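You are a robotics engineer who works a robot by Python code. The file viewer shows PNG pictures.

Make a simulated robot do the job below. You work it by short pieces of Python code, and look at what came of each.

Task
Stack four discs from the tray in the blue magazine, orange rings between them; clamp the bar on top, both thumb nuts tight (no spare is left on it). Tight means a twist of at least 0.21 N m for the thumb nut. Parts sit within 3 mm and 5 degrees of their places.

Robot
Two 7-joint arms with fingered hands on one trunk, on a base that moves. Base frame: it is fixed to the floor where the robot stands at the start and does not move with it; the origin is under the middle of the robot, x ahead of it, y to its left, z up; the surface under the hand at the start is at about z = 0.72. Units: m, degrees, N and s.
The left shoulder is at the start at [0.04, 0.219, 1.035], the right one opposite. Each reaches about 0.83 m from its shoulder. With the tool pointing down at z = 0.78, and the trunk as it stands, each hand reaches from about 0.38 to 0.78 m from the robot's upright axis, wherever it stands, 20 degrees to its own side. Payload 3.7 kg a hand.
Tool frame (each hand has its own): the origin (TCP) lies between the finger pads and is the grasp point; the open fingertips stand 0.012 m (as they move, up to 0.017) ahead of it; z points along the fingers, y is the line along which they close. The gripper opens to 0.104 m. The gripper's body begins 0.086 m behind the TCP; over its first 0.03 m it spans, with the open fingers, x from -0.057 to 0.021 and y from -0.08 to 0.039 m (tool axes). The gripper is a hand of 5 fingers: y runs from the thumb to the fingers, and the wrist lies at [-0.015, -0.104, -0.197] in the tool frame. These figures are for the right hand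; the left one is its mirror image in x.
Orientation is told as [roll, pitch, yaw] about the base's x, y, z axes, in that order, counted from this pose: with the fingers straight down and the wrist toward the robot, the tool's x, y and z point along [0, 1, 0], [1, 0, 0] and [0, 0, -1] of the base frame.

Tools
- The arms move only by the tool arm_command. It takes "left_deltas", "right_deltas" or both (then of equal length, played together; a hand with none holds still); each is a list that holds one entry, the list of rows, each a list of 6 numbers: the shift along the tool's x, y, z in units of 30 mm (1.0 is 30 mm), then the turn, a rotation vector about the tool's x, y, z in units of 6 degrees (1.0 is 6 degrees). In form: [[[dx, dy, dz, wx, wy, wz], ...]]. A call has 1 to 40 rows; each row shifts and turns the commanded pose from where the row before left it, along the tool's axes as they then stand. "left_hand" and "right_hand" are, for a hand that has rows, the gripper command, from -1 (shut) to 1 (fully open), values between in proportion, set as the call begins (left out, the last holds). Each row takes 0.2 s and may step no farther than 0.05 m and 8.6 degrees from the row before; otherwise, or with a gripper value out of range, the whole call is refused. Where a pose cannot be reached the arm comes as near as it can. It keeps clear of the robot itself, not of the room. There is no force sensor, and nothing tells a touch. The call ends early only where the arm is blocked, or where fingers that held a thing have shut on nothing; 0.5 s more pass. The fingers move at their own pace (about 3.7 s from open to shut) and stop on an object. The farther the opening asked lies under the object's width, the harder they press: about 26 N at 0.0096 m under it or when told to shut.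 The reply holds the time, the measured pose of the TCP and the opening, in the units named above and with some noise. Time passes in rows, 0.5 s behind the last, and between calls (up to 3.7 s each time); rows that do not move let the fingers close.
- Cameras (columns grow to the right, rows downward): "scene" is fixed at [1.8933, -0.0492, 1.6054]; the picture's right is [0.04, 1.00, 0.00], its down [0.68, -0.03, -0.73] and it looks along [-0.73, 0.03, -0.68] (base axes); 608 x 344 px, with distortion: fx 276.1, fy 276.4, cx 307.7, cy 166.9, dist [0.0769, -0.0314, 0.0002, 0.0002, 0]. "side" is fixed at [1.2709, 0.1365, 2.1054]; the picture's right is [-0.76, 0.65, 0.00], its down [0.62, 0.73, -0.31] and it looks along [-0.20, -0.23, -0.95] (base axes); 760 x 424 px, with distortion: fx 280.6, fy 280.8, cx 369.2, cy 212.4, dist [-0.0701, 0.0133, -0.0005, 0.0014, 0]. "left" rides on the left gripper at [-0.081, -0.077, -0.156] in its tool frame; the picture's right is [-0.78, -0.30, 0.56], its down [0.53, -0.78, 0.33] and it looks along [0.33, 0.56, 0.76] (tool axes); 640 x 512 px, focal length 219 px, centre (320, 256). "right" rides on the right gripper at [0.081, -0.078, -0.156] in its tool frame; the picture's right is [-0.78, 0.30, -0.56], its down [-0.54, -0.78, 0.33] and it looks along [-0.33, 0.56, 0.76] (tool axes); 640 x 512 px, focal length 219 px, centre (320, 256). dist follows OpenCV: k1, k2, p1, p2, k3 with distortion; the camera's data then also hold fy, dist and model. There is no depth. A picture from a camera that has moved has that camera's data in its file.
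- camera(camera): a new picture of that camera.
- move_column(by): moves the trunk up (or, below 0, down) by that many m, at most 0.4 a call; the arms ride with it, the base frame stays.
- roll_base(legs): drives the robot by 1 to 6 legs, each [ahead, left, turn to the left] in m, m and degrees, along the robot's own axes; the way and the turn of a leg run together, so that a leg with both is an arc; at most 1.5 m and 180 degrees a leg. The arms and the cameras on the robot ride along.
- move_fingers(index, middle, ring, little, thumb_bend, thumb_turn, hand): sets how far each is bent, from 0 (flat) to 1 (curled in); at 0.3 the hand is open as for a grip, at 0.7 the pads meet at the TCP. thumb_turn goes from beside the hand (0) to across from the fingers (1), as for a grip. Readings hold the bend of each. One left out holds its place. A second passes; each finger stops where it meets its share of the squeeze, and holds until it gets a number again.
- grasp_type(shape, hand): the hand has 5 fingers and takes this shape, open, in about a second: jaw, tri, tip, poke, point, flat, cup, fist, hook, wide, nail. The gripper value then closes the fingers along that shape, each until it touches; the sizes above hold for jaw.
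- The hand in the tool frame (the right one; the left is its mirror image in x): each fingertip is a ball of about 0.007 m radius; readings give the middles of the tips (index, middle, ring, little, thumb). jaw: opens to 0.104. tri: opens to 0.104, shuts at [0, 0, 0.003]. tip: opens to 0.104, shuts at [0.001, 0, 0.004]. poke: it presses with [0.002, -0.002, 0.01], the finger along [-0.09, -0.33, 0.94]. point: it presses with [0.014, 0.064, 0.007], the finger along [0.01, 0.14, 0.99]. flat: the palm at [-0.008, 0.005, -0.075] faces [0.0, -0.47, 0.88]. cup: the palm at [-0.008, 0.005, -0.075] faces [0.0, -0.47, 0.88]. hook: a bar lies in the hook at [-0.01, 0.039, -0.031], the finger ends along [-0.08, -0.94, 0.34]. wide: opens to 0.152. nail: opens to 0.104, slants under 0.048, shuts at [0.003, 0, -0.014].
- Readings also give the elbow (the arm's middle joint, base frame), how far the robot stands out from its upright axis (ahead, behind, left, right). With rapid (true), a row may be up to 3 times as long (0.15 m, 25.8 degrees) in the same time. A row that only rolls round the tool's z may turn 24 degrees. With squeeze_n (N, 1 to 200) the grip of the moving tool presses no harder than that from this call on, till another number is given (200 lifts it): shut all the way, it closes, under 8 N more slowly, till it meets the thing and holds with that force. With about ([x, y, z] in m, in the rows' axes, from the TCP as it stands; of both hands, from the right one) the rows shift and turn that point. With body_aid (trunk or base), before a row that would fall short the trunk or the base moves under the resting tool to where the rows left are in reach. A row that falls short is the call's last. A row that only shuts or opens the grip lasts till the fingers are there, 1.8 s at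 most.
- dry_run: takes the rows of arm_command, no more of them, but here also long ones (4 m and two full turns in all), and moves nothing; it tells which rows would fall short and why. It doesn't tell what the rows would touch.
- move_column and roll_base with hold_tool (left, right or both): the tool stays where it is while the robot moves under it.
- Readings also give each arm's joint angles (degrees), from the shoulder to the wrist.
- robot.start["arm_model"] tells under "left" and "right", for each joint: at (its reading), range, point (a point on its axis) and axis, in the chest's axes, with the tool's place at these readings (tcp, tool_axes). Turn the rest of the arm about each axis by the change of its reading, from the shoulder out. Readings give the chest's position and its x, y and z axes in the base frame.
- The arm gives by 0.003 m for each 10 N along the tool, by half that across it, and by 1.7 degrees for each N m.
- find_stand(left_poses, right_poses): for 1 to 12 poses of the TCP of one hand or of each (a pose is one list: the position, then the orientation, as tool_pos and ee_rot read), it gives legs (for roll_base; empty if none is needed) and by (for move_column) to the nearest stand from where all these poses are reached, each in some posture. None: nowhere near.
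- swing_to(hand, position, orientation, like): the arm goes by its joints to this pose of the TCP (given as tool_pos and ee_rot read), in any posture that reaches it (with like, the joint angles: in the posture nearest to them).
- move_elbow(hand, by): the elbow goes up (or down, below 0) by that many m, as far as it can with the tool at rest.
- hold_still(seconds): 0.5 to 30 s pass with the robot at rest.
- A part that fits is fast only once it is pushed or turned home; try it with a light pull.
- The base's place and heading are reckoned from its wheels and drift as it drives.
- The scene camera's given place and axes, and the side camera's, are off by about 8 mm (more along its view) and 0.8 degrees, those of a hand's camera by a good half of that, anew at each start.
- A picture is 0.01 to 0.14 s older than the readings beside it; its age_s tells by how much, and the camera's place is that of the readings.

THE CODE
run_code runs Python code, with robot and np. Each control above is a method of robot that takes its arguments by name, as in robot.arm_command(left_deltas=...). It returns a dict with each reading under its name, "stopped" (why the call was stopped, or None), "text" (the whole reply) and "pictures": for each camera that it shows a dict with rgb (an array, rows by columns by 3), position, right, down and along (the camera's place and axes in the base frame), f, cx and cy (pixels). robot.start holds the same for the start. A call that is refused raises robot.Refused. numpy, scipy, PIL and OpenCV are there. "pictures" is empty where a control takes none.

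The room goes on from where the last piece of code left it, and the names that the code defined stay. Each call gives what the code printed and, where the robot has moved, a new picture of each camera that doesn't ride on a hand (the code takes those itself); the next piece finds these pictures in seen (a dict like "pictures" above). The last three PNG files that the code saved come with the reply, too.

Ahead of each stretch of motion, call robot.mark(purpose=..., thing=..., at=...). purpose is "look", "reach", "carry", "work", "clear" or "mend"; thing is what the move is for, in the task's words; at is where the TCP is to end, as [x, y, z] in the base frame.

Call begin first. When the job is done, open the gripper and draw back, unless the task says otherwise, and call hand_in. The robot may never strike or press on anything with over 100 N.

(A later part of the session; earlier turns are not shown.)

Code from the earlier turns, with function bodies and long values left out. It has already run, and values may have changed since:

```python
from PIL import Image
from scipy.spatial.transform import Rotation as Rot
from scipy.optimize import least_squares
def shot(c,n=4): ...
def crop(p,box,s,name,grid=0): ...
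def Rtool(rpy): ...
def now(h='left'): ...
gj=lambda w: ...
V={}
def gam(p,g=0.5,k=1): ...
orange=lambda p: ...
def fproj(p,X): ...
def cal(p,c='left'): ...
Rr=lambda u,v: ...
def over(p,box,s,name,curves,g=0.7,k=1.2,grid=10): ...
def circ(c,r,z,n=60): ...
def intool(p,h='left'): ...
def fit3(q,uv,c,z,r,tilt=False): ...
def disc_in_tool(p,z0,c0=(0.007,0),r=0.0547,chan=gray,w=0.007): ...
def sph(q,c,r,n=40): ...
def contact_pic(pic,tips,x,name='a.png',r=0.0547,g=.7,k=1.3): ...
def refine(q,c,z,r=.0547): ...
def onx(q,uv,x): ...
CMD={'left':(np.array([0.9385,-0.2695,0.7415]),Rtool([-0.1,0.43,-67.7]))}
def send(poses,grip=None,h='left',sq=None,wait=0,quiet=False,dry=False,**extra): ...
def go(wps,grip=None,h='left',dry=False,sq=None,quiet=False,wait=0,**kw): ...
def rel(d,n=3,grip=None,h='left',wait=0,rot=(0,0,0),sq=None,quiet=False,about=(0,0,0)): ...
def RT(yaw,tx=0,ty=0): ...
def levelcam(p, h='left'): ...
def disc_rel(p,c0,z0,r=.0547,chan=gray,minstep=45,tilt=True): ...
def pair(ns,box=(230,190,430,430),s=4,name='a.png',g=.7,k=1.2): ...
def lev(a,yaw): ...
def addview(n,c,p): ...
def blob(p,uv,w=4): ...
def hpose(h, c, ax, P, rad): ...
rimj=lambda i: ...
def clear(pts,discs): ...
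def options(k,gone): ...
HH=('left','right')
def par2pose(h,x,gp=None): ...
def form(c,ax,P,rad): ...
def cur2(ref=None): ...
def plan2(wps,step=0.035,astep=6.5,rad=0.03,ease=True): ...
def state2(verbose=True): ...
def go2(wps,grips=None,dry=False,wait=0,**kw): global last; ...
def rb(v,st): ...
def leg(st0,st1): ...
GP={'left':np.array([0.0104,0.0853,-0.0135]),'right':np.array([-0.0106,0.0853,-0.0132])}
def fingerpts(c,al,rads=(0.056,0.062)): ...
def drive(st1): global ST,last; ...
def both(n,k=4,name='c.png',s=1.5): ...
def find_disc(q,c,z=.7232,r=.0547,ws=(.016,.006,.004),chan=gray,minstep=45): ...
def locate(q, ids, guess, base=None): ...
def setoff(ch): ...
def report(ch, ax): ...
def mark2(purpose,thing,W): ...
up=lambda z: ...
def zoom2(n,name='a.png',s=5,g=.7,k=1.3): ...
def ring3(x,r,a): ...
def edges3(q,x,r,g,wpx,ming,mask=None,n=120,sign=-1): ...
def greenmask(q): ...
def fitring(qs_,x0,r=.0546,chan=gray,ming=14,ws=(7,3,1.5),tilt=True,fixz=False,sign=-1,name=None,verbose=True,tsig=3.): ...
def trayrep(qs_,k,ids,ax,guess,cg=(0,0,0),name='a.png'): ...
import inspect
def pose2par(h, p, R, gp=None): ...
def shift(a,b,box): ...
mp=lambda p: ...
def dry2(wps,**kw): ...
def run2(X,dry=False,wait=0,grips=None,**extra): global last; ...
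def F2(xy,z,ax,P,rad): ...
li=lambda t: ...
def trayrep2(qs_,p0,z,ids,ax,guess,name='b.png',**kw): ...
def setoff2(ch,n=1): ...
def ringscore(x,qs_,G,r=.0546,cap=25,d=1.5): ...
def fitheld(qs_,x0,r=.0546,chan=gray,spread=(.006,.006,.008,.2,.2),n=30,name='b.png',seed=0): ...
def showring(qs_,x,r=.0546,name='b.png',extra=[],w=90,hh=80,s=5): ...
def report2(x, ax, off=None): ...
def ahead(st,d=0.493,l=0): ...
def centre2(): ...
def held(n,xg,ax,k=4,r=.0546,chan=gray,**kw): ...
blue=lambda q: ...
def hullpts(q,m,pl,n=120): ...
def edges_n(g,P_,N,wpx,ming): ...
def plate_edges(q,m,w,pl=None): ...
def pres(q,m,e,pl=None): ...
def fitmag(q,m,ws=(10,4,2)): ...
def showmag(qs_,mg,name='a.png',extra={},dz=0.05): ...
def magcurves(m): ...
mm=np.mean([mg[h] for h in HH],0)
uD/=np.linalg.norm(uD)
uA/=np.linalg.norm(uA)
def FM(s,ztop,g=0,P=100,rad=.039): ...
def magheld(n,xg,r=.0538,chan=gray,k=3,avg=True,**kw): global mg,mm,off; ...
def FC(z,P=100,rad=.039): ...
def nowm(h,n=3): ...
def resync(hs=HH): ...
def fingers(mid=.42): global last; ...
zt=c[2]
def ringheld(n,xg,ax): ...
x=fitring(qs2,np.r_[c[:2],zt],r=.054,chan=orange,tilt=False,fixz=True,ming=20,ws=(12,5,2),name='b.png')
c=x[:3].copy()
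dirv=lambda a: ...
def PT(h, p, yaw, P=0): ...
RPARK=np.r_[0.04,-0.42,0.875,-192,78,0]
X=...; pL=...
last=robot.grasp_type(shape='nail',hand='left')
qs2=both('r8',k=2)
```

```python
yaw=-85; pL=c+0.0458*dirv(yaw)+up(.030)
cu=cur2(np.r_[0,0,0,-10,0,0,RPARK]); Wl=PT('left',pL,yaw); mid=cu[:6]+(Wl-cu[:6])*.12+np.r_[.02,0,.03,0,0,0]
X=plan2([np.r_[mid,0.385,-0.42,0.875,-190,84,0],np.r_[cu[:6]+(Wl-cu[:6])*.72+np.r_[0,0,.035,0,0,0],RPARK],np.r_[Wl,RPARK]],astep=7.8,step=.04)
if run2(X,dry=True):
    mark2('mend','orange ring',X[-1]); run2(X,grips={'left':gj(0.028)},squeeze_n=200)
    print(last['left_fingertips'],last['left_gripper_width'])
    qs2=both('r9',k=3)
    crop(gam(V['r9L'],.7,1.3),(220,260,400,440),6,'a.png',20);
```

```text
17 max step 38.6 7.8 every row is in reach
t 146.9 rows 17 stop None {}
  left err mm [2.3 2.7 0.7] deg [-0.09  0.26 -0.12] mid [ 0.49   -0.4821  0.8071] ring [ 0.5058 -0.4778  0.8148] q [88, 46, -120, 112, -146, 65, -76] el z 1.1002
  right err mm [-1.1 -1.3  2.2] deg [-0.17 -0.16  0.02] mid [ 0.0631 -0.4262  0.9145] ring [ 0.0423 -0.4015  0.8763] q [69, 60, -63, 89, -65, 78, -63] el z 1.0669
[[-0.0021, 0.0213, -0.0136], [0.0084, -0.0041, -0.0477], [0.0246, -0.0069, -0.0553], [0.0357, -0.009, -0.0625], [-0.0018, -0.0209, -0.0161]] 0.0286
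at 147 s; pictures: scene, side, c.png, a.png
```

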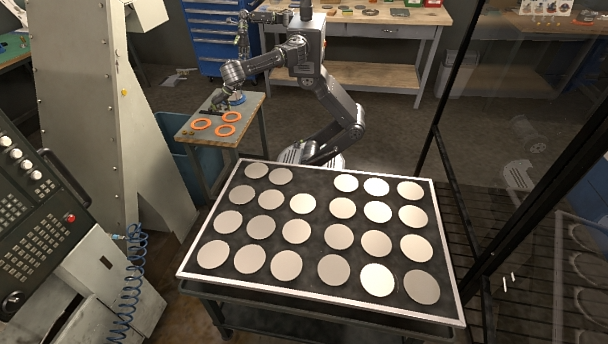

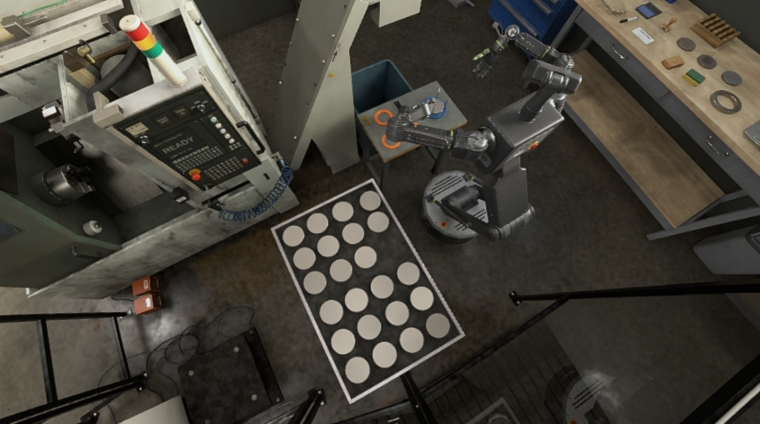

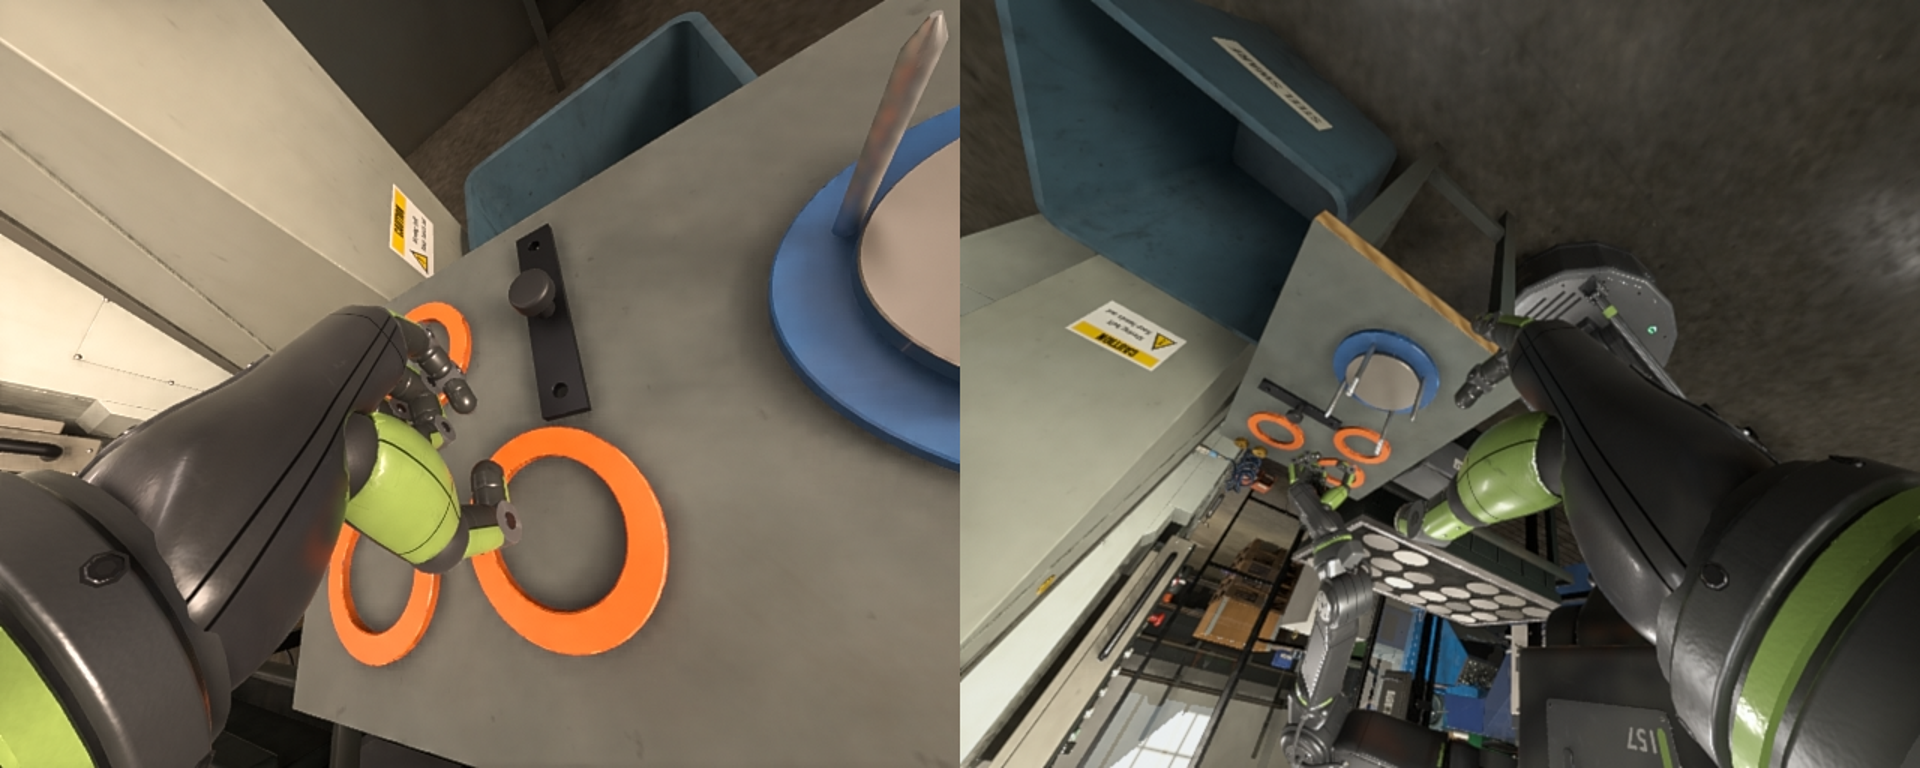

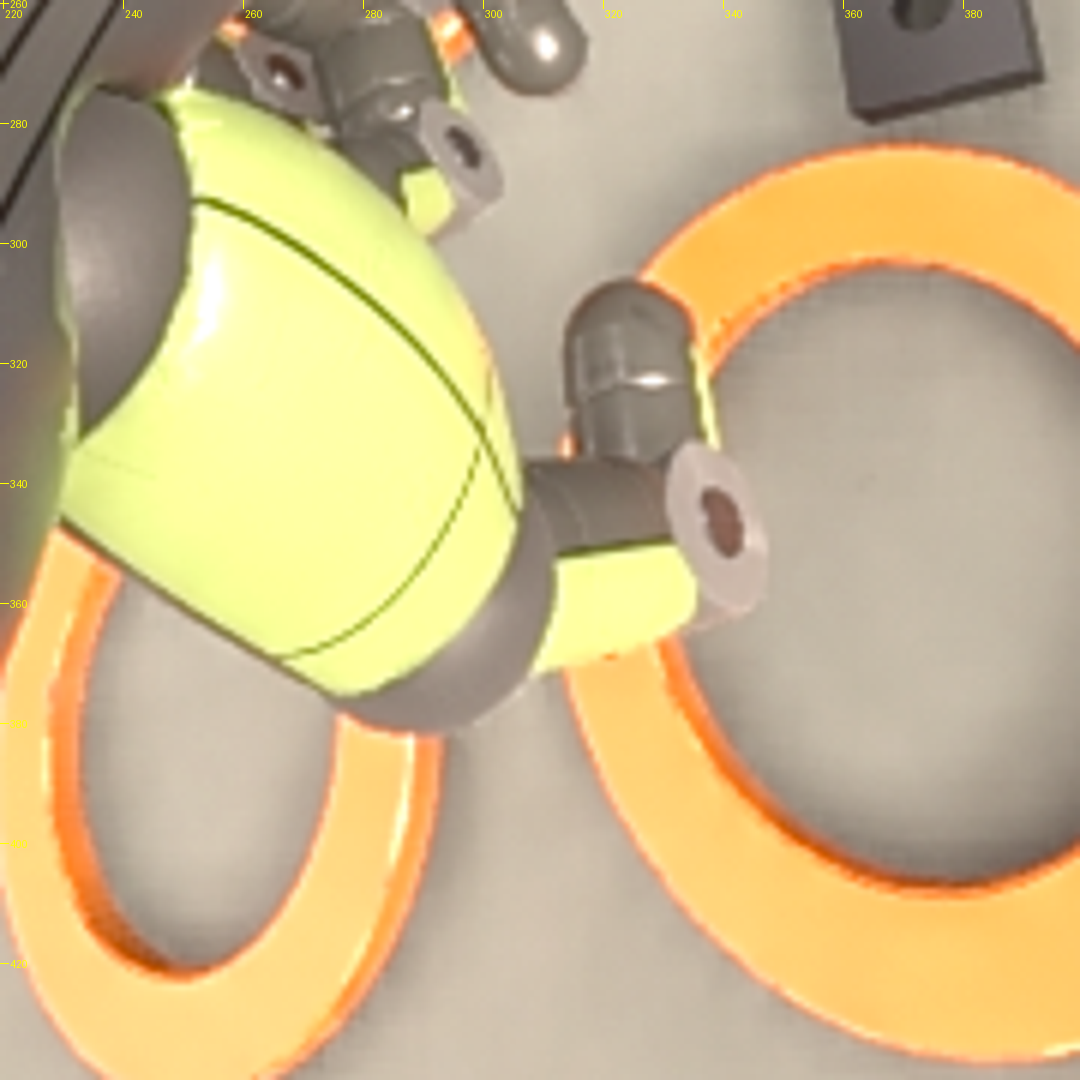

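```python
q=qs2[0]
xo=fitring([q],c,r=.054,chan=orange,tilt=False,ming=20); xi=fitring([q],c,r=.0376,chan=orange,tilt=False,ming=20,sign=1)
xf=fitring([q],np.r_[c[:2],0.7287],r=.054,chan=orange,tilt=False,fixz=True,ming=20)
resync(['left'])
cr=(xo[:3]+xf[:3])/2
Rl=Rtool([0,0,yaw]); p=cr+0.0458*dirv(yaw)-Rl@np.array([-0.002,0.0002,0]); p[2]=0.7160
print(p,CMD['left'][0])
robot.mark(purpose='reach',thing='orange ring',at=[float(v) for v in p])
go([np.r_[p[:2],p[2]+0.016,yaw],np.r_[p,yaw]],step=0.016,rad=0.008)
print(last['left_fingertips'],last['left_tool_pos'])
q=cal(shot('left',2)); crop(gam(q,.7,1.3),(260,230,400,370),7,'a.png',20);
```

```text
ring fit [ 0.4763 -0.4421  0.728 ] tilt [ 0. -0.] inliers [87]
   ring fit [ 0.4765 -0.4419  0.727 ] tilt [0. 0.] inliers [73]
   ring fit [ 0.476  -0.4422  0.7287] tilt [ 0. -0.] inliers [93]
[ 0.4821 -0.4874  0.716 ] [ 0.4822 -0.4869  0.7594]
t 148.2 stop None pos [0.4821, -0.4912, 0.7136] rot [0.2, 0.2, -84.9] w 0.0286 q [81.5, 43.5, -120.2, 106.3, -151.3, 61.6, -73.4] el [0.7263, -0.3183, 1.0765]
  cam-derived [ 0.4803 -0.4906  0.7147] [  0.16   0.05 -84.82] bend [0.71, 0.93, 0.95, 0.96, 0.5, 1.0]
  tips [[-0.0021, 0.0213, -0.0136], [0.0084, -0.0041, -0.0477], [0.0246, -0.0069, -0.0553], [0.0357, -0.009, -0.0625], [-0.0018, -0.0209, -0.0161]]
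  !! left joints allow a turn about the tool's z of [50.0, -300.0]
  rows 5 err mm [-1.8 -3.2 -1.3] deg(tool) [ 0.05  0.16 -0.18] w 0.0286
[[-0.0021, 0.0213, -0.0136], [0.0084, -0.0041, -0.0477], [0.0246, -0.0069, -0.0553], [0.0357, -0.009, -0.0625], [-0.0018, -0.0209, -0.0161]] [0.4821, -0.4912, 0.7136]
at 148 s; pictures: scene, side, a.png
```

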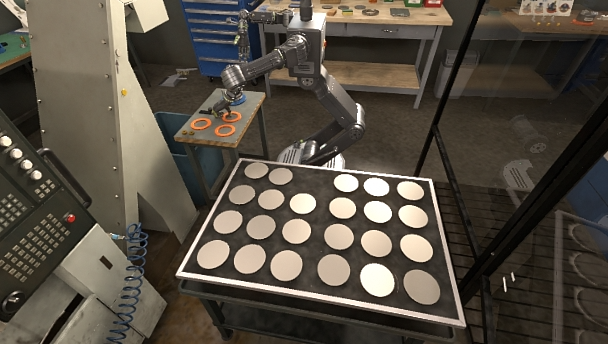

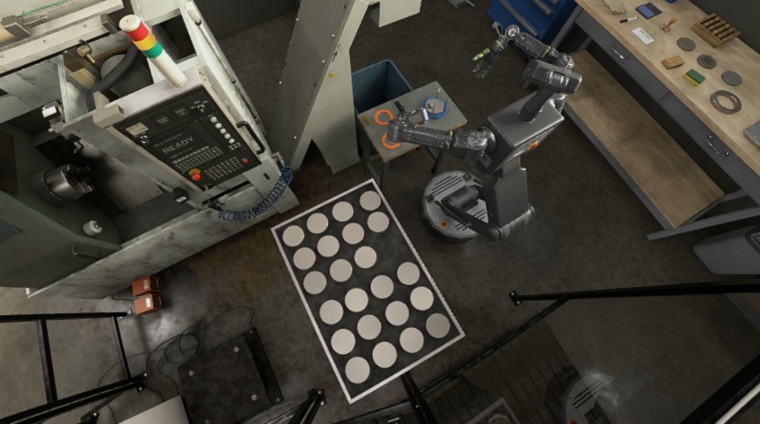

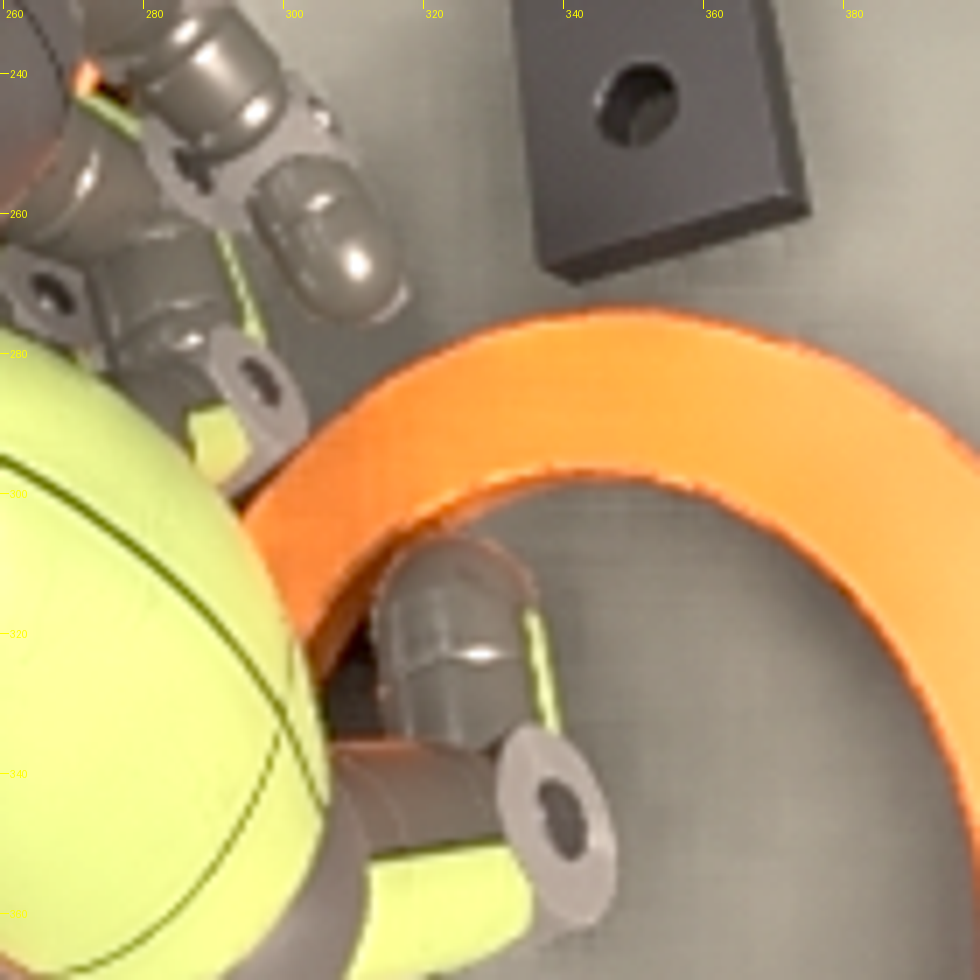

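```python
t0=np.array(last['left_fingertips'])
rel([0,0.001,-0.0025],n=1,quiet=True); d=(np.array(last['left_fingertips'])-t0)*1e3; print(d[[0,1,4]].round(1),last['left_tool_pos'])
if np.abs(d[[0,4]]).max()<0.25:
    rel([0,0,-0.002],n=1,quiet=True); d=(np.array(last['left_fingertips'])-t0)*1e3; print(d[[0,1,4]].round(1),last['left_tool_pos'])
rel([0,0,0],n=1,grip=-1,sq=8,wait=1)
q=cal(shot('left',2)); crop(gam(q,.7,1.3),(260,230,400,370),7,'a.png',20);
```

```text
!! left joints allow a turn about the tool's z of [50.0, -300.0]
  rows 1 err mm [-0.2 -3.9 -1.8] deg(tool) [-0.06  0.2  -0.15] w 0.0294
[[-0.3 -0.2 -1.4]
 [ 0.   0.   0. ]
 [ 0.   0.   0. ]] [0.4826, -0.4906, 0.7134]
t 150.7 stop None pos [0.4818, -0.4908, 0.7123] rot [0.1, -0.1, -84.9] w 0.0114 q [81.2, 43.5, -120.2, 106.2, -151.8, 61.6, -73.1] el [0.725, -0.3192, 1.0719]
  cam-derived [ 0.4808 -0.4895  0.7124] [  0.11  -0.21 -84.92] bend [0.74, 0.98, 1.0, 1.0, 0.5, 1.0]
  tips [[-0.0022, 0.0121, -0.014], [0.0079, -0.0038, -0.055], [0.0253, -0.0075, -0.0625], [0.0362, -0.0065, -0.0684], [-0.0027, -0.0143, -0.0154]]
  !! left joints allow a turn about the tool's z of [50.0, -300.0]
  rows 2 err mm [-1.3 -3.1 -1.1] deg(tool) [-0.21  0.11 -0.08] w 0.0114
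at 151 s; pictures: scene, side, a.png
```

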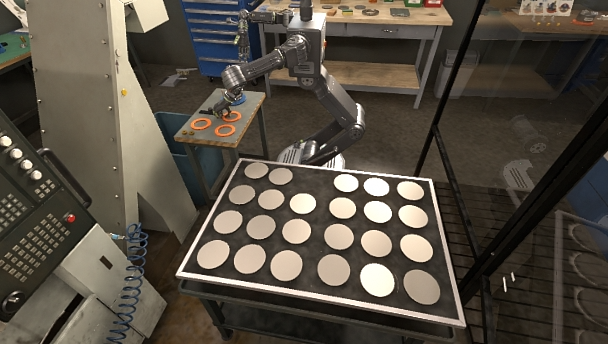

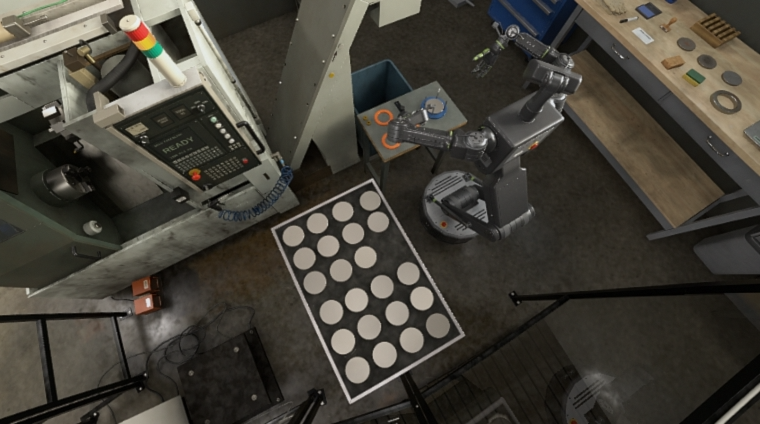

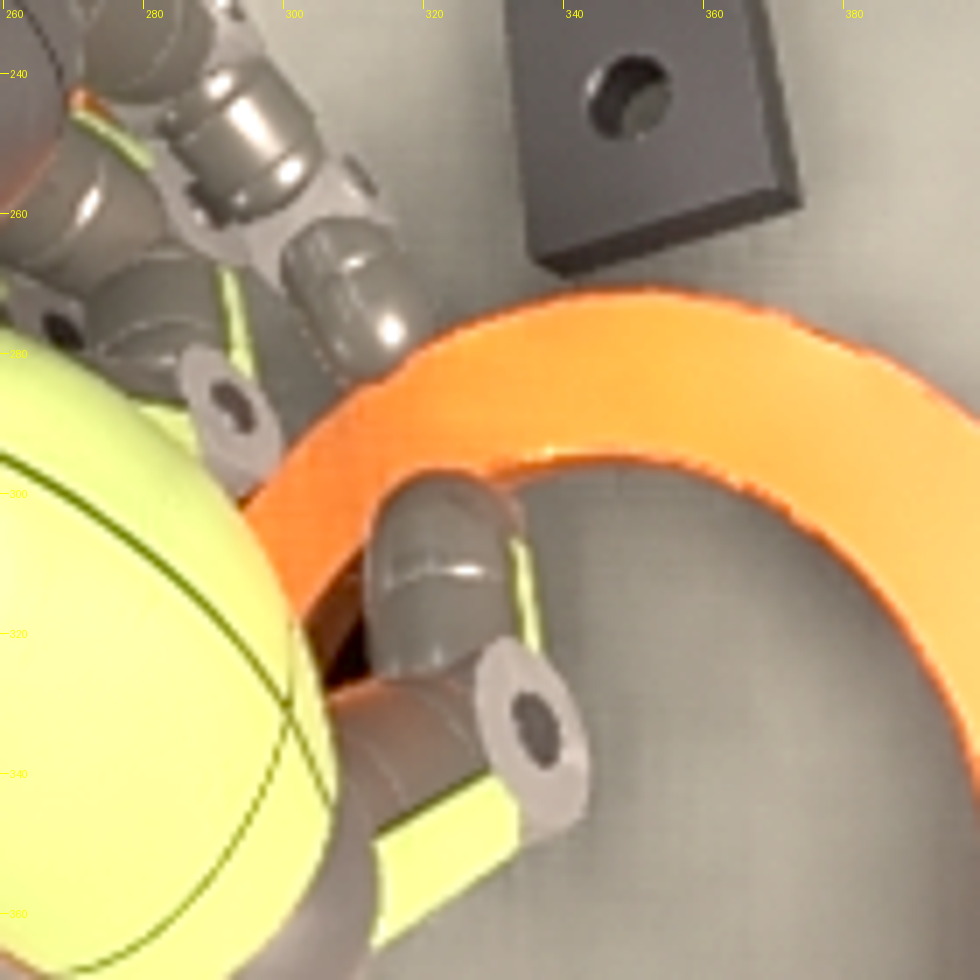

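```python
def fit2(qs_,x0,ws=(8,4,2),name=None,tsig=8.):
    # outer and inner top edge of a ring together; silhouette of the 6 mm wall is allowed for
    x=np.r_[x0,0,0][:5].astype(float); G=[orange(q) for q in qs_]; a=np.linspace(0,2*np.pi,120,endpoint=False)
    def sil(q,x,r,s):
        n=Rot.from_rotvec([x[3],x[4],0]).as_matrix()[:,2]; P3=ring3(x,r,a); U0=fproj(q,P3); U1=fproj(q,P3-.006*n)
        t=np.roll(U0,-1,0)-np.roll(U0,1,0); N=np.c_[t[:,1],-t[:,0]]; N/=np.linalg.norm(N,axis=1)[:,None]; N*=s*np.sign(((U0-U0.mean(0))*N).sum(1))[:,None]
        return np.where((((U1-U0)*N).sum(1)>0)[:,None],U1,U0),N
    K=[(q,g,r,s) for q,g in zip(qs_,G) for r,s in((RO,1),(RI,-1))]
    for w in ws:
        E=[edges_n(g,*sil(q,x,r,s),w,20) for q,g,r,s in K]
        f=lambda x:np.concatenate([((sil(q,x,r,s)[0][e[:,0].astype(int)]-e[:,1:3])*e[:,3:5]).sum(1) for (q,g,r,s),e in zip(K,E)])
        s_=least_squares(f,x,x_scale=[.001,.001,.001,.02,.02],loss='cauchy',f_scale=max(.4,w/6)); x=s_.x
    print('   ring',x[:3],'tilt',np.degrees(x[3:]).round(1),'n',int((abs(s_.fun)<.7).sum()),'med',np.median(abs(s_.fun)).round(2))
    if name: showring(qs_,x,RO,name,extra=[(ring3(x,RI,a[::2]),'blue')],w=100,hh=110,s=4 if len(qs_)>1 else 5)
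    return x
RO,RI=.054,.0376
orange=lambda q:(lambda im:120*(im[...,0]-im[...,1])/(im[...,0]+25))(q['rgb'].astype(float))
def tipsrel(x,h='left'):
    p,R_=now(h); Rd=Rot.from_rotvec([x[3],x[4],0]).as_matrix(); d=(p+np.array(last[h+'_fingertips'])@R_.T-x[:3])@Rd*1e3
    print('   index r,z',np.hypot(*d[0,:2]).round(1),d[0,2].round(1),'thumb r,z',np.hypot(*d[4,:2]).round(1),d[4,2].round(1),'centre in tool',(R_.T@(x[:3]-p)*1e3).round(1),'normal in tool',np.degrees(R_.T@Rd[:,2])[:2].round(1))
xr=fit2([qs2[0]],cr); xr=fit2([q],cr,name='a.png'); tipsrel(xr)
```

```text
ring [ 0.476  -0.4424  0.7306] tilt [1.5 3.3] n 105 med 0.48
   ring [ 0.4732 -0.4424  0.7293] tilt [0.8 2.1] n 98 med 0.37
   index r,z 59.7 -1.8 thumb r,z 33.3 -1.0 centre in tool [ -3.4 -47.5 -17.1] normal in tool [2.2 1.2]
at 151 s; pictures: a.png
```

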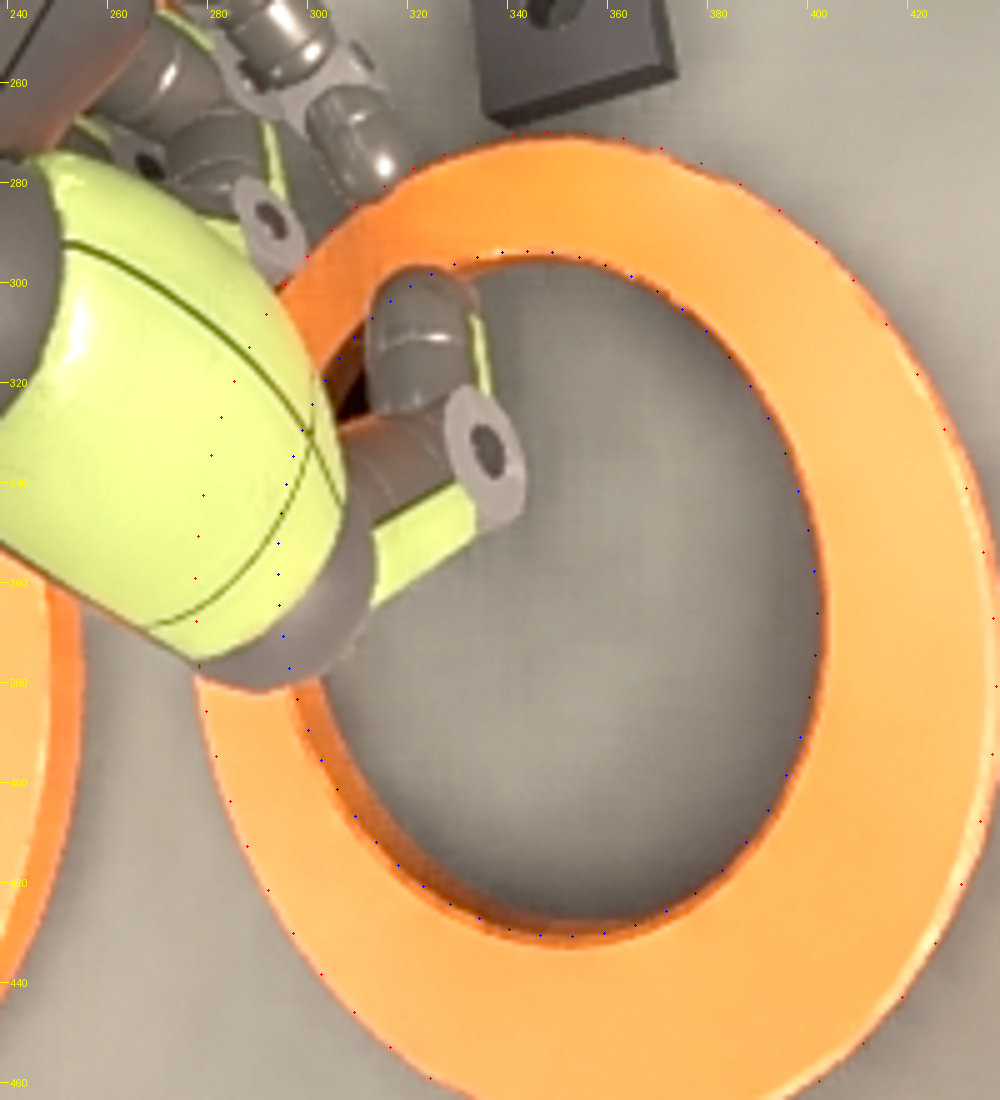

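```python
def rsil(q,x,r,s,hw=.006,a=np.linspace(0,2*np.pi,120,endpoint=False)):
    n=Rot.from_rotvec([x[3],x[4],0]).as_matrix()[:,2]; P3=ring3(x,r,a); U0=fproj(q,P3); U1=fproj(q,P3-hw*n)
    t=np.roll(U0,-1,0)-np.roll(U0,1,0); N=np.c_[t[:,1],-t[:,0]]; N/=np.linalg.norm(N,axis=1)[:,None]; N*=s*np.sign(((U0-U0.mean(0))*N).sum(1))[:,None]
    return np.where((((U1-U0)*N).sum(1)>0)[:,None],U1,U0),N
orange=lambda q:(lambda im:im[...,0]-im[...,1])(q['rgb'].astype(float))
qq=[cal(V['r2L'],'left'),cal(V['r2R'],'right'),cal(V['r9L'],'left')]; y=np.r_[0.4782,-0.4302,0.7287,.476,-.4422,.728,.054,.0376,.006]
xs=lambda y,i:np.r_[y[:3] if i<2 else y[3:6],0,0]
for w in(4,2):
    E={(i,s):edges_n(orange(q_),*rsil(q_,xs(y,i),y[6] if s>0 else y[7],s,y[8]),w,20) for i,q_ in enumerate(qq) for s in(1,-1)}
    s_=least_squares(lambda y:np.concatenate([((rsil(qq[i],xs(y,i),y[6] if s>0 else y[7],s,y[8])[0][e[:,0].astype(int)]-e[:,1:3])*e[:,3:5]).sum(1) for (i,s),e in E.items()]),y,x_scale=.001,loss='cauchy',f_scale=.4); y=s_.x
print(y,np.median(abs(s_.fun))); RO,RI=y[6:8]
xr=fit2([qs2[0]],cr); xr=fit2([q],cr); tipsrel(xr)
robot.mark(purpose='carry',thing='orange ring',at=[0.248,-0.507,0.74])
rel([0,0,0.024],n=3)
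q=cal(shot('left',1)); xr=fit2([q],xr[:3]+up(.022),name='a.png',ws=(14,7,3,2)); tipsrel(xr)
qR=cal(shot('right',2),'right'); crop(gam(qR,.8,1.2),(190,250,310,360),8,'b.png',20);
```

```text
[ 0.4782 -0.4301  0.7296  0.4759 -0.4419  0.7294  0.0536  0.0375  0.0059] 0.1944543364551085
   ring [ 0.4759 -0.4419  0.7296] tilt [0.1 0.7] n 187 med 0.16
   ring [ 0.473  -0.4421  0.7288] tilt [ 0.5 -0.1] n 167 med 0.17
   index r,z 59.9 -1.8 thumb r,z 33.5 -0.7 centre in tool [ -3.5 -47.8 -16.5] normal in tool [-0.   0.7]
t 151.8 stop None pos [0.4833, -0.4906, 0.7357] rot [-0.4, 0.1, -85.0] w 0.0108 q [84.1, 45.3, -119.4, 109.2, -149.0, 62.8, -75.2] el [0.7295, -0.317, 1.0844]
  cam-derived [ 0.4818 -0.4906  0.7354] [ -0.21   0.01 -84.92] bend [0.74, 1.0, 1.0, 1.0, 0.5, 1.0]
  tips [[-0.0022, 0.0121, -0.014], [0.0079, -0.0032, -0.0571], [0.0254, -0.0048, -0.0648], [0.037, -0.0069, -0.0696], [-0.0027, -0.0143, -0.0154]]
  !! left joints allow a turn about the tool's z of [50.0, -300.0]
  rows 3 err mm [-0.3 -4.2 -2.1] deg(tool) [ 0.01 -0.21 -0.08] w 0.0108
   ring [ 0.474  -0.4434  0.7523] tilt [ 1.5 -0.6] n 177 med 0.15
   index r,z 59.9 -1.4 thumb r,z 33.4 -0.6 centre in tool [ -3.6 -47.7 -16.8] normal in tool [-0.9  1.4]
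at 152 s; pictures: scene, side, a.png, b.png
```

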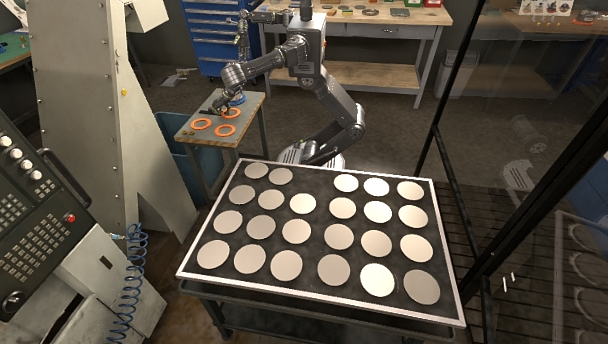

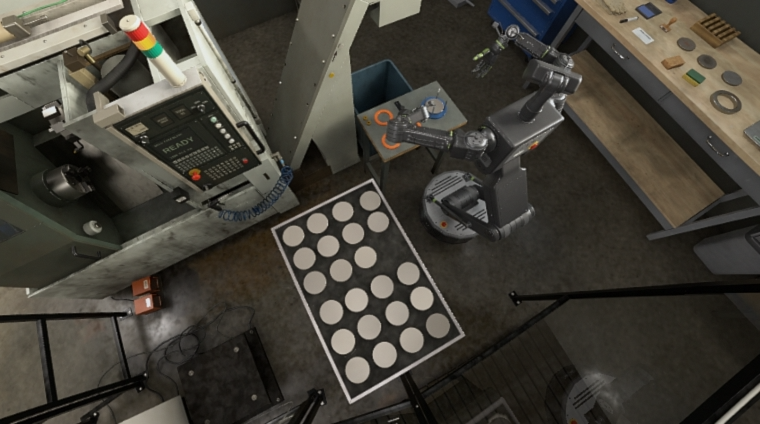

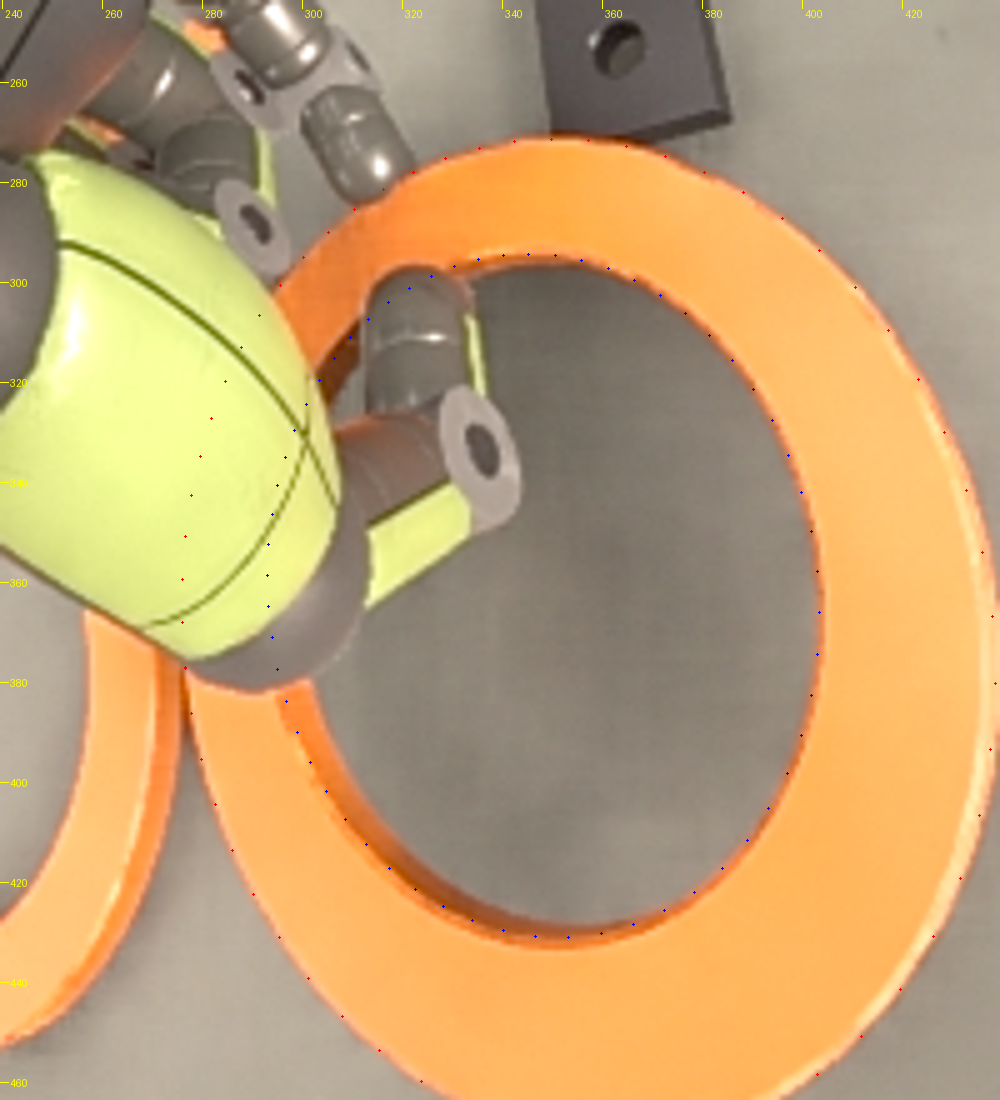

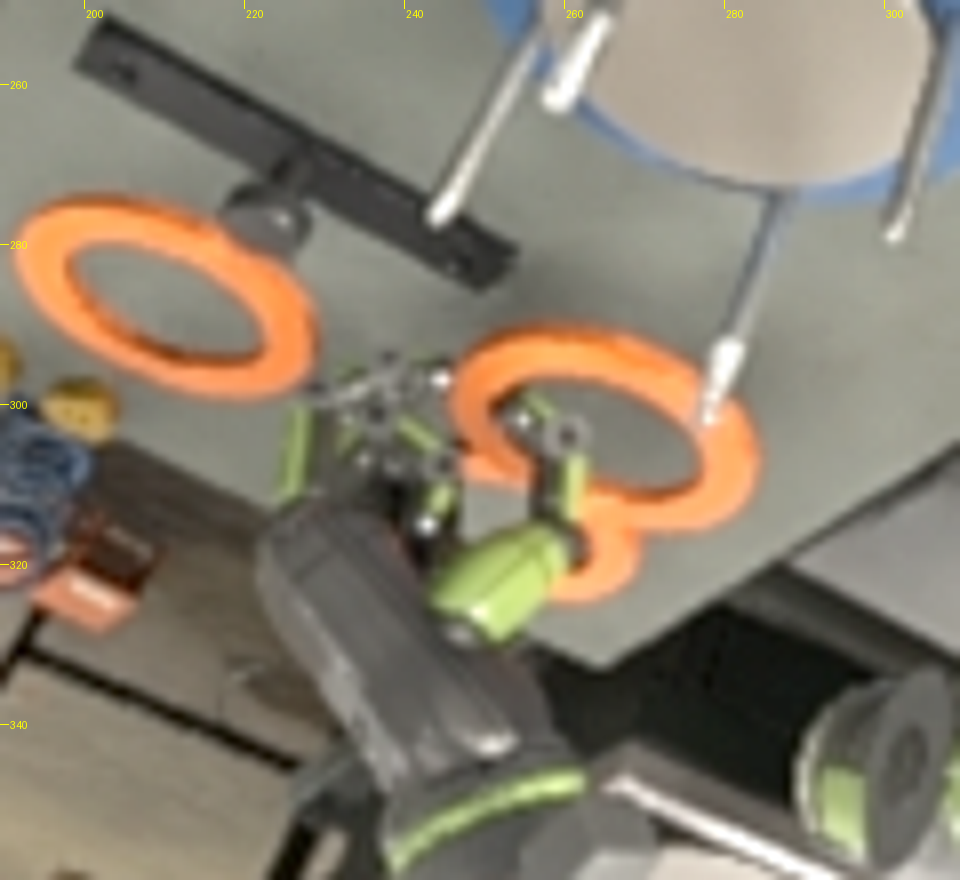

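```python
CT=np.array([-0.0036,-0.0477,-0.0168])
def ringwp(cen,yaw): return np.r_[np.array(cen)-Rtool([0,0,yaw])@CT,yaw]
def ringmag(n,zg,k=2,name='a.png'):
    qL=cal(shot('left',k)); qR=cal(shot('right',k),'right'); V[n+'L']=qL; p,R_=now('left')
    mL=fitmag(qL,mm,ws=(9,4,2)); mR=fitmag(qR,mm,ws=(6,3,2)); f=lambda d:(np.array([d@uA,d@uD,d[2]])*1e3).round(1)
    xL=fit2([qL],p+R_@CT if zg is None else mL+up(zg),ws=(10,5,2)); tipsrel(xL); qR=dict(qR,position=qR['position']-(mR-mL)); xB=fit2([qL,qR],xL,ws=(4,2))
    print('  ring - mag (A,D,z): left cam',f(xL[:3]-mL),'both',f(xB[:3]-mL))
    a=np.linspace(0,6.28,60); showmag([qL,qR],{h:mL for h in HH},name,extra={h:[(ring3(xB,RO,a),'blue')] for h in HH},dz=(xB[2]-mL[2])*.6)
    Image.fromarray(np.hstack([qL['rgb'],qR['rgb']])).resize((1920,768)).save('c.png'); return xB,mL
YR=-117
wps=[ringwp([.45,-.446,.872],-90),ringwp(mm+up(.136),YR),ringwp(mm+up(.108),YR)]
go(wps,dry=True,rad=.05)
go(wps,rad=.05,quiet=True); xr,mL=ringmag('r10',None)
```

```text
11 every row is in reach
left fingertips at the last pose, as now bent (base frame): [[0.243, -0.523, 0.841], [0.26, -0.515, 0.885], [0.276, -0.521, 0.892], [0.287, -0.525, 0.897], [0.255, -0.5, 0.842]]
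  !! left joints allow a turn about the tool's z of [30.0, -110.0]
  rows 11 err mm [-0.9 -2.6 -0.7] deg(tool) [-0.33 -0.23  0.22] w 0.0108
   mag [ 0.269  -0.4654  0.7363] 88 0.11
   mag [ 0.2671 -0.4665  0.7386] 96 0.17
   ring [ 0.2685 -0.4692  0.8429] tilt [ 0.7 -1.8] n 171 med 0.17
   index r,z 59.8 -0.9 thumb r,z 33.3 -0.3 centre in tool [ -3.6 -47.6 -16.7] normal in tool [-1.5  1.8]
   ring [ 0.2686 -0.4692  0.8428] tilt [ 0.6 -1.8] n 355 med 0.22
  ring - mag (A,D,z): left cam [ -2.5   2.9 106.5] both [ -2.5   2.9 106.4]
at 155 s; pictures: scene, side, a.png, c.png
```

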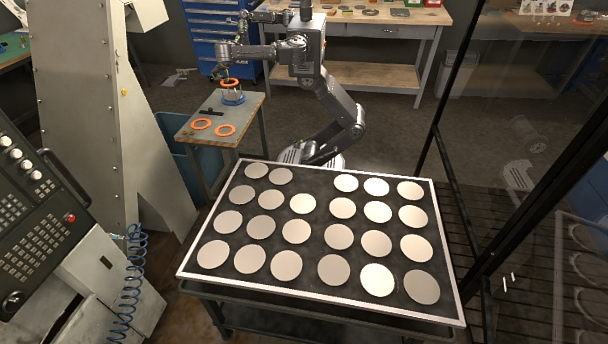

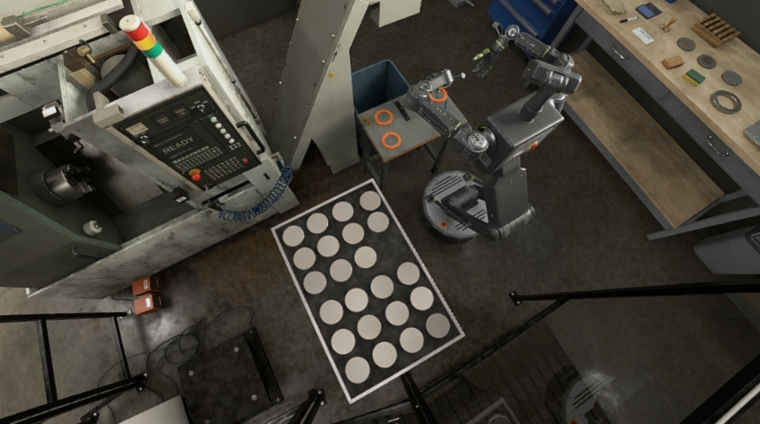

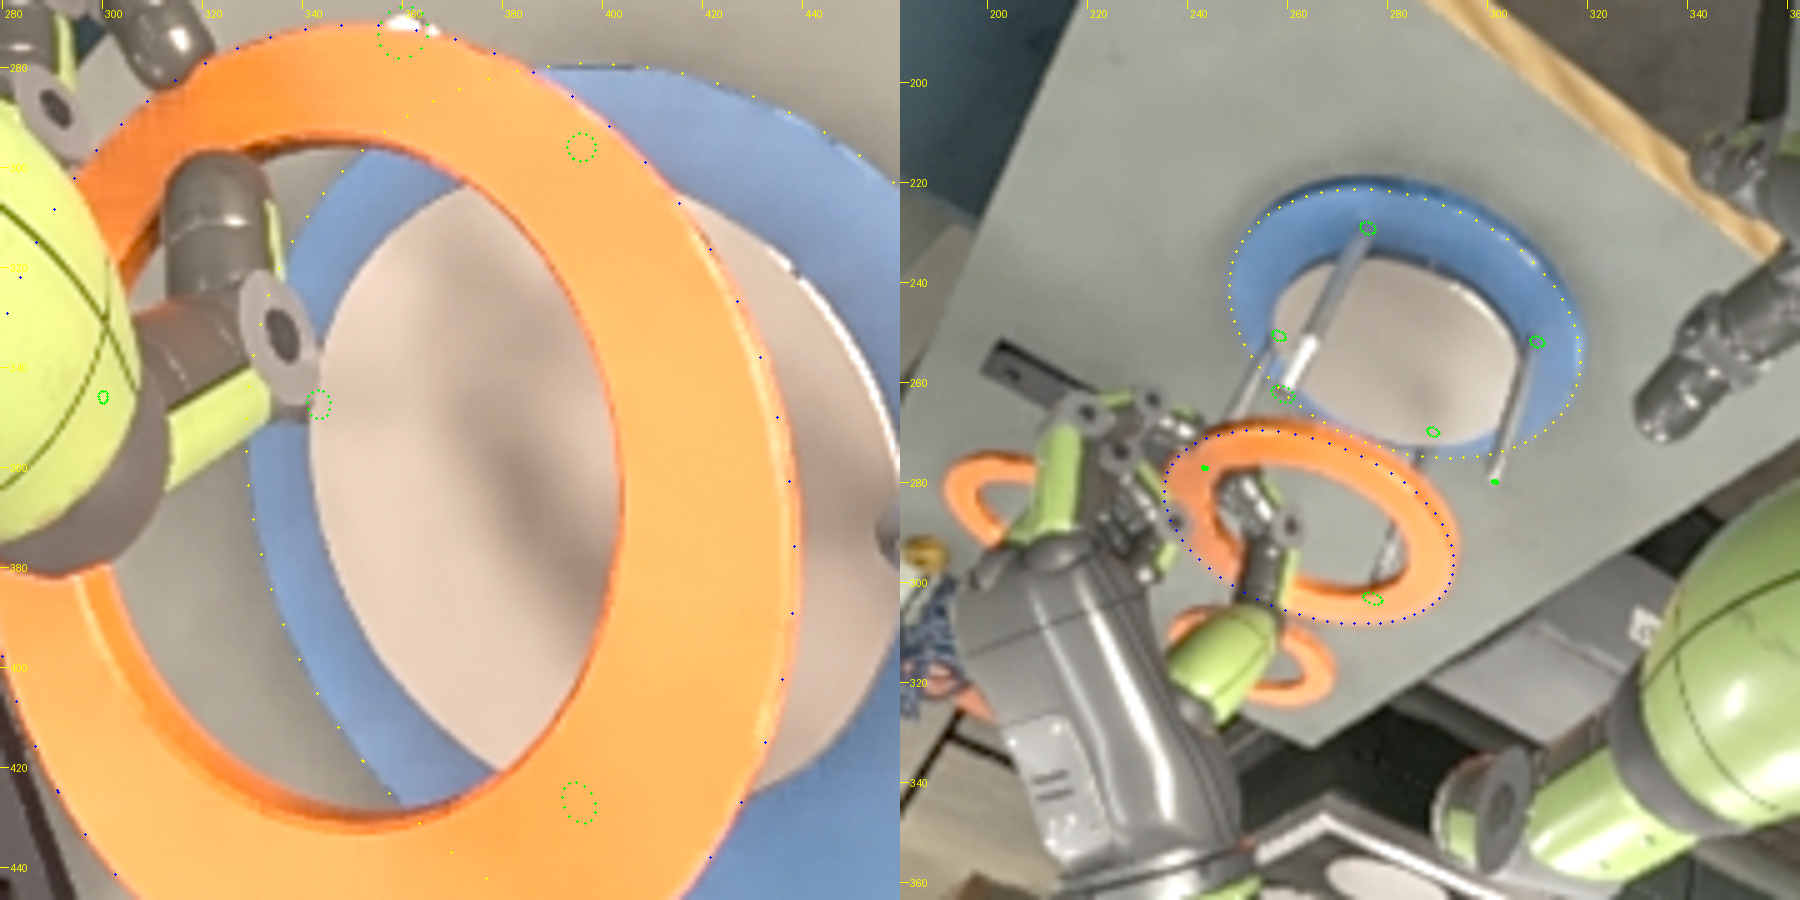

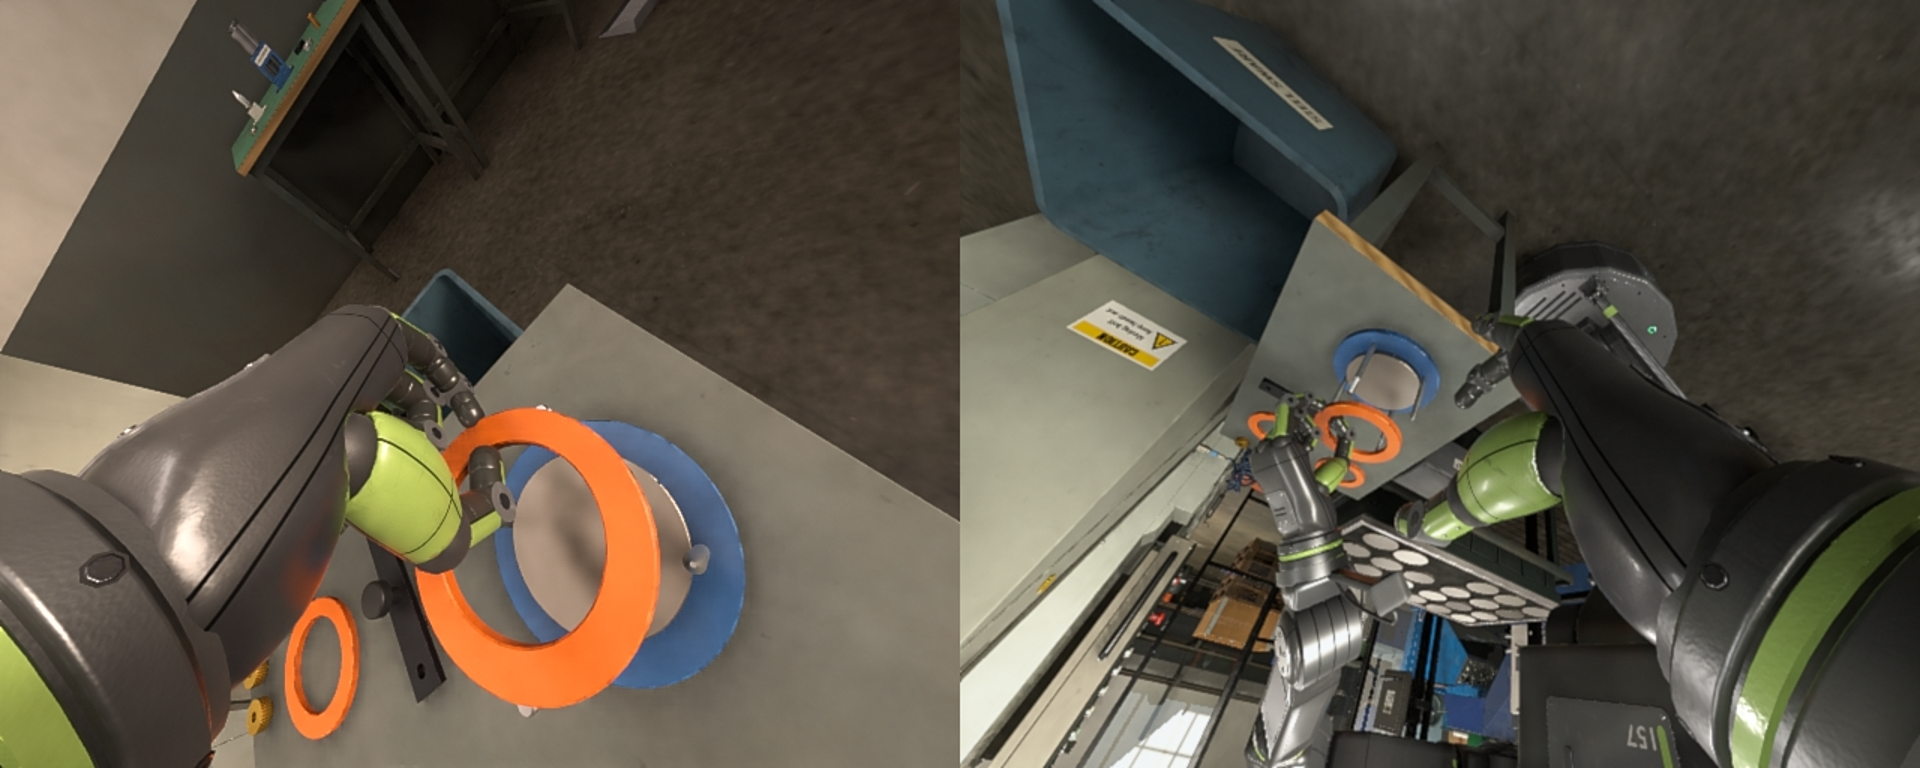

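```python
def relpath(ds,h='left',grip=None,sq=None,wait=0,quiet=True):
    p,R_=CMD[h]; return send([(p+np.array(d),R_) for d in ds],grip,h,sq,wait,quiet)
e=(mL-xr[:3])*[1,1,0]
relpath([e*.7+up(-.002),e+up(-.005),e+up(-.010),e+up(-.015),e+up(-.019)])
xr,mL=ringmag('r11',None,k=1)
e=(mL-xr[:3])*[1,1,0]; ok=np.linalg.norm(e)<.003 and np.degrees(np.hypot(*xr[3:]))<5
if ok:
    dz=mL[2]+.040-xr[2]
    relpath([e+up(-.004),e+up(-.010),e+up(-.018),e+up(-.030),e+up(dz+.005),e+up(dz)])
    xr,mL=ringmag('r12',None,k=1); print(last['left_fingertips'])
```

```text
!! left joints allow a turn about the tool's z of [30.0, -110.0]
  rows 5 err mm [ 0.2 -1.9 -0.1] deg(tool) [-0.18 -0.18  0.13] w 0.0108
   mag [ 0.2686 -0.4647  0.7364] 78 0.12
   mag [ 0.2671 -0.4665  0.7386] 90 0.16
   ring [ 0.27   -0.4648  0.8245] tilt [ 0.7 -1.8] n 170 med 0.15
   index r,z 59.8 -1.0 thumb r,z 33.3 -0.3 centre in tool [ -3.6 -47.6 -16.6] normal in tool [-1.4  1.6]
   ring [ 0.27   -0.4647  0.8244] tilt [ 0.6 -1.8] n 353 med 0.18
  ring - mag (A,D,z): left cam [ 1.1  0.8 88.1] both [ 1.1  0.8 88. ]
  !! left joints allow a turn about the tool's z of [30.0, -100.0]
  rows 6 err mm [-1.5 -1.6 -0.6] deg(tool) [-0.32 -0.28  0.1 ] w 0.0108
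   mag [ 0.2692 -0.4638  0.7355] 67 0.1
   mag [ 0.2677 -0.4663  0.7377] 74 0.18
   ring [ 0.2673 -0.4645  0.7758] tilt [ 0.6 -1.5] n 153 med 0.14
   index r,z 59.8 -1.0 thumb r,z 33.4 -0.3 centre in tool [ -3.2 -47.7 -16.6] normal in tool [-1.3  1.5]
   ring [ 0.2673 -0.4645  0.7758] tilt [ 0.6 -1.5] n 304 med 0.22
  ring - mag (A,D,z): left cam [-1.9 -0.5 40.3] both [-2.  -0.5 40.3]
[[-0.0022, 0.0121, -0.014], [0.0079, -0.0032, -0.0571], [0.0254, -0.0048, -0.0648], [0.037, -0.0069, -0.0696], [-0.0027, -0.0143, -0.0154]]
at 157 s; pictures: scene, side, a.png, c.png
```

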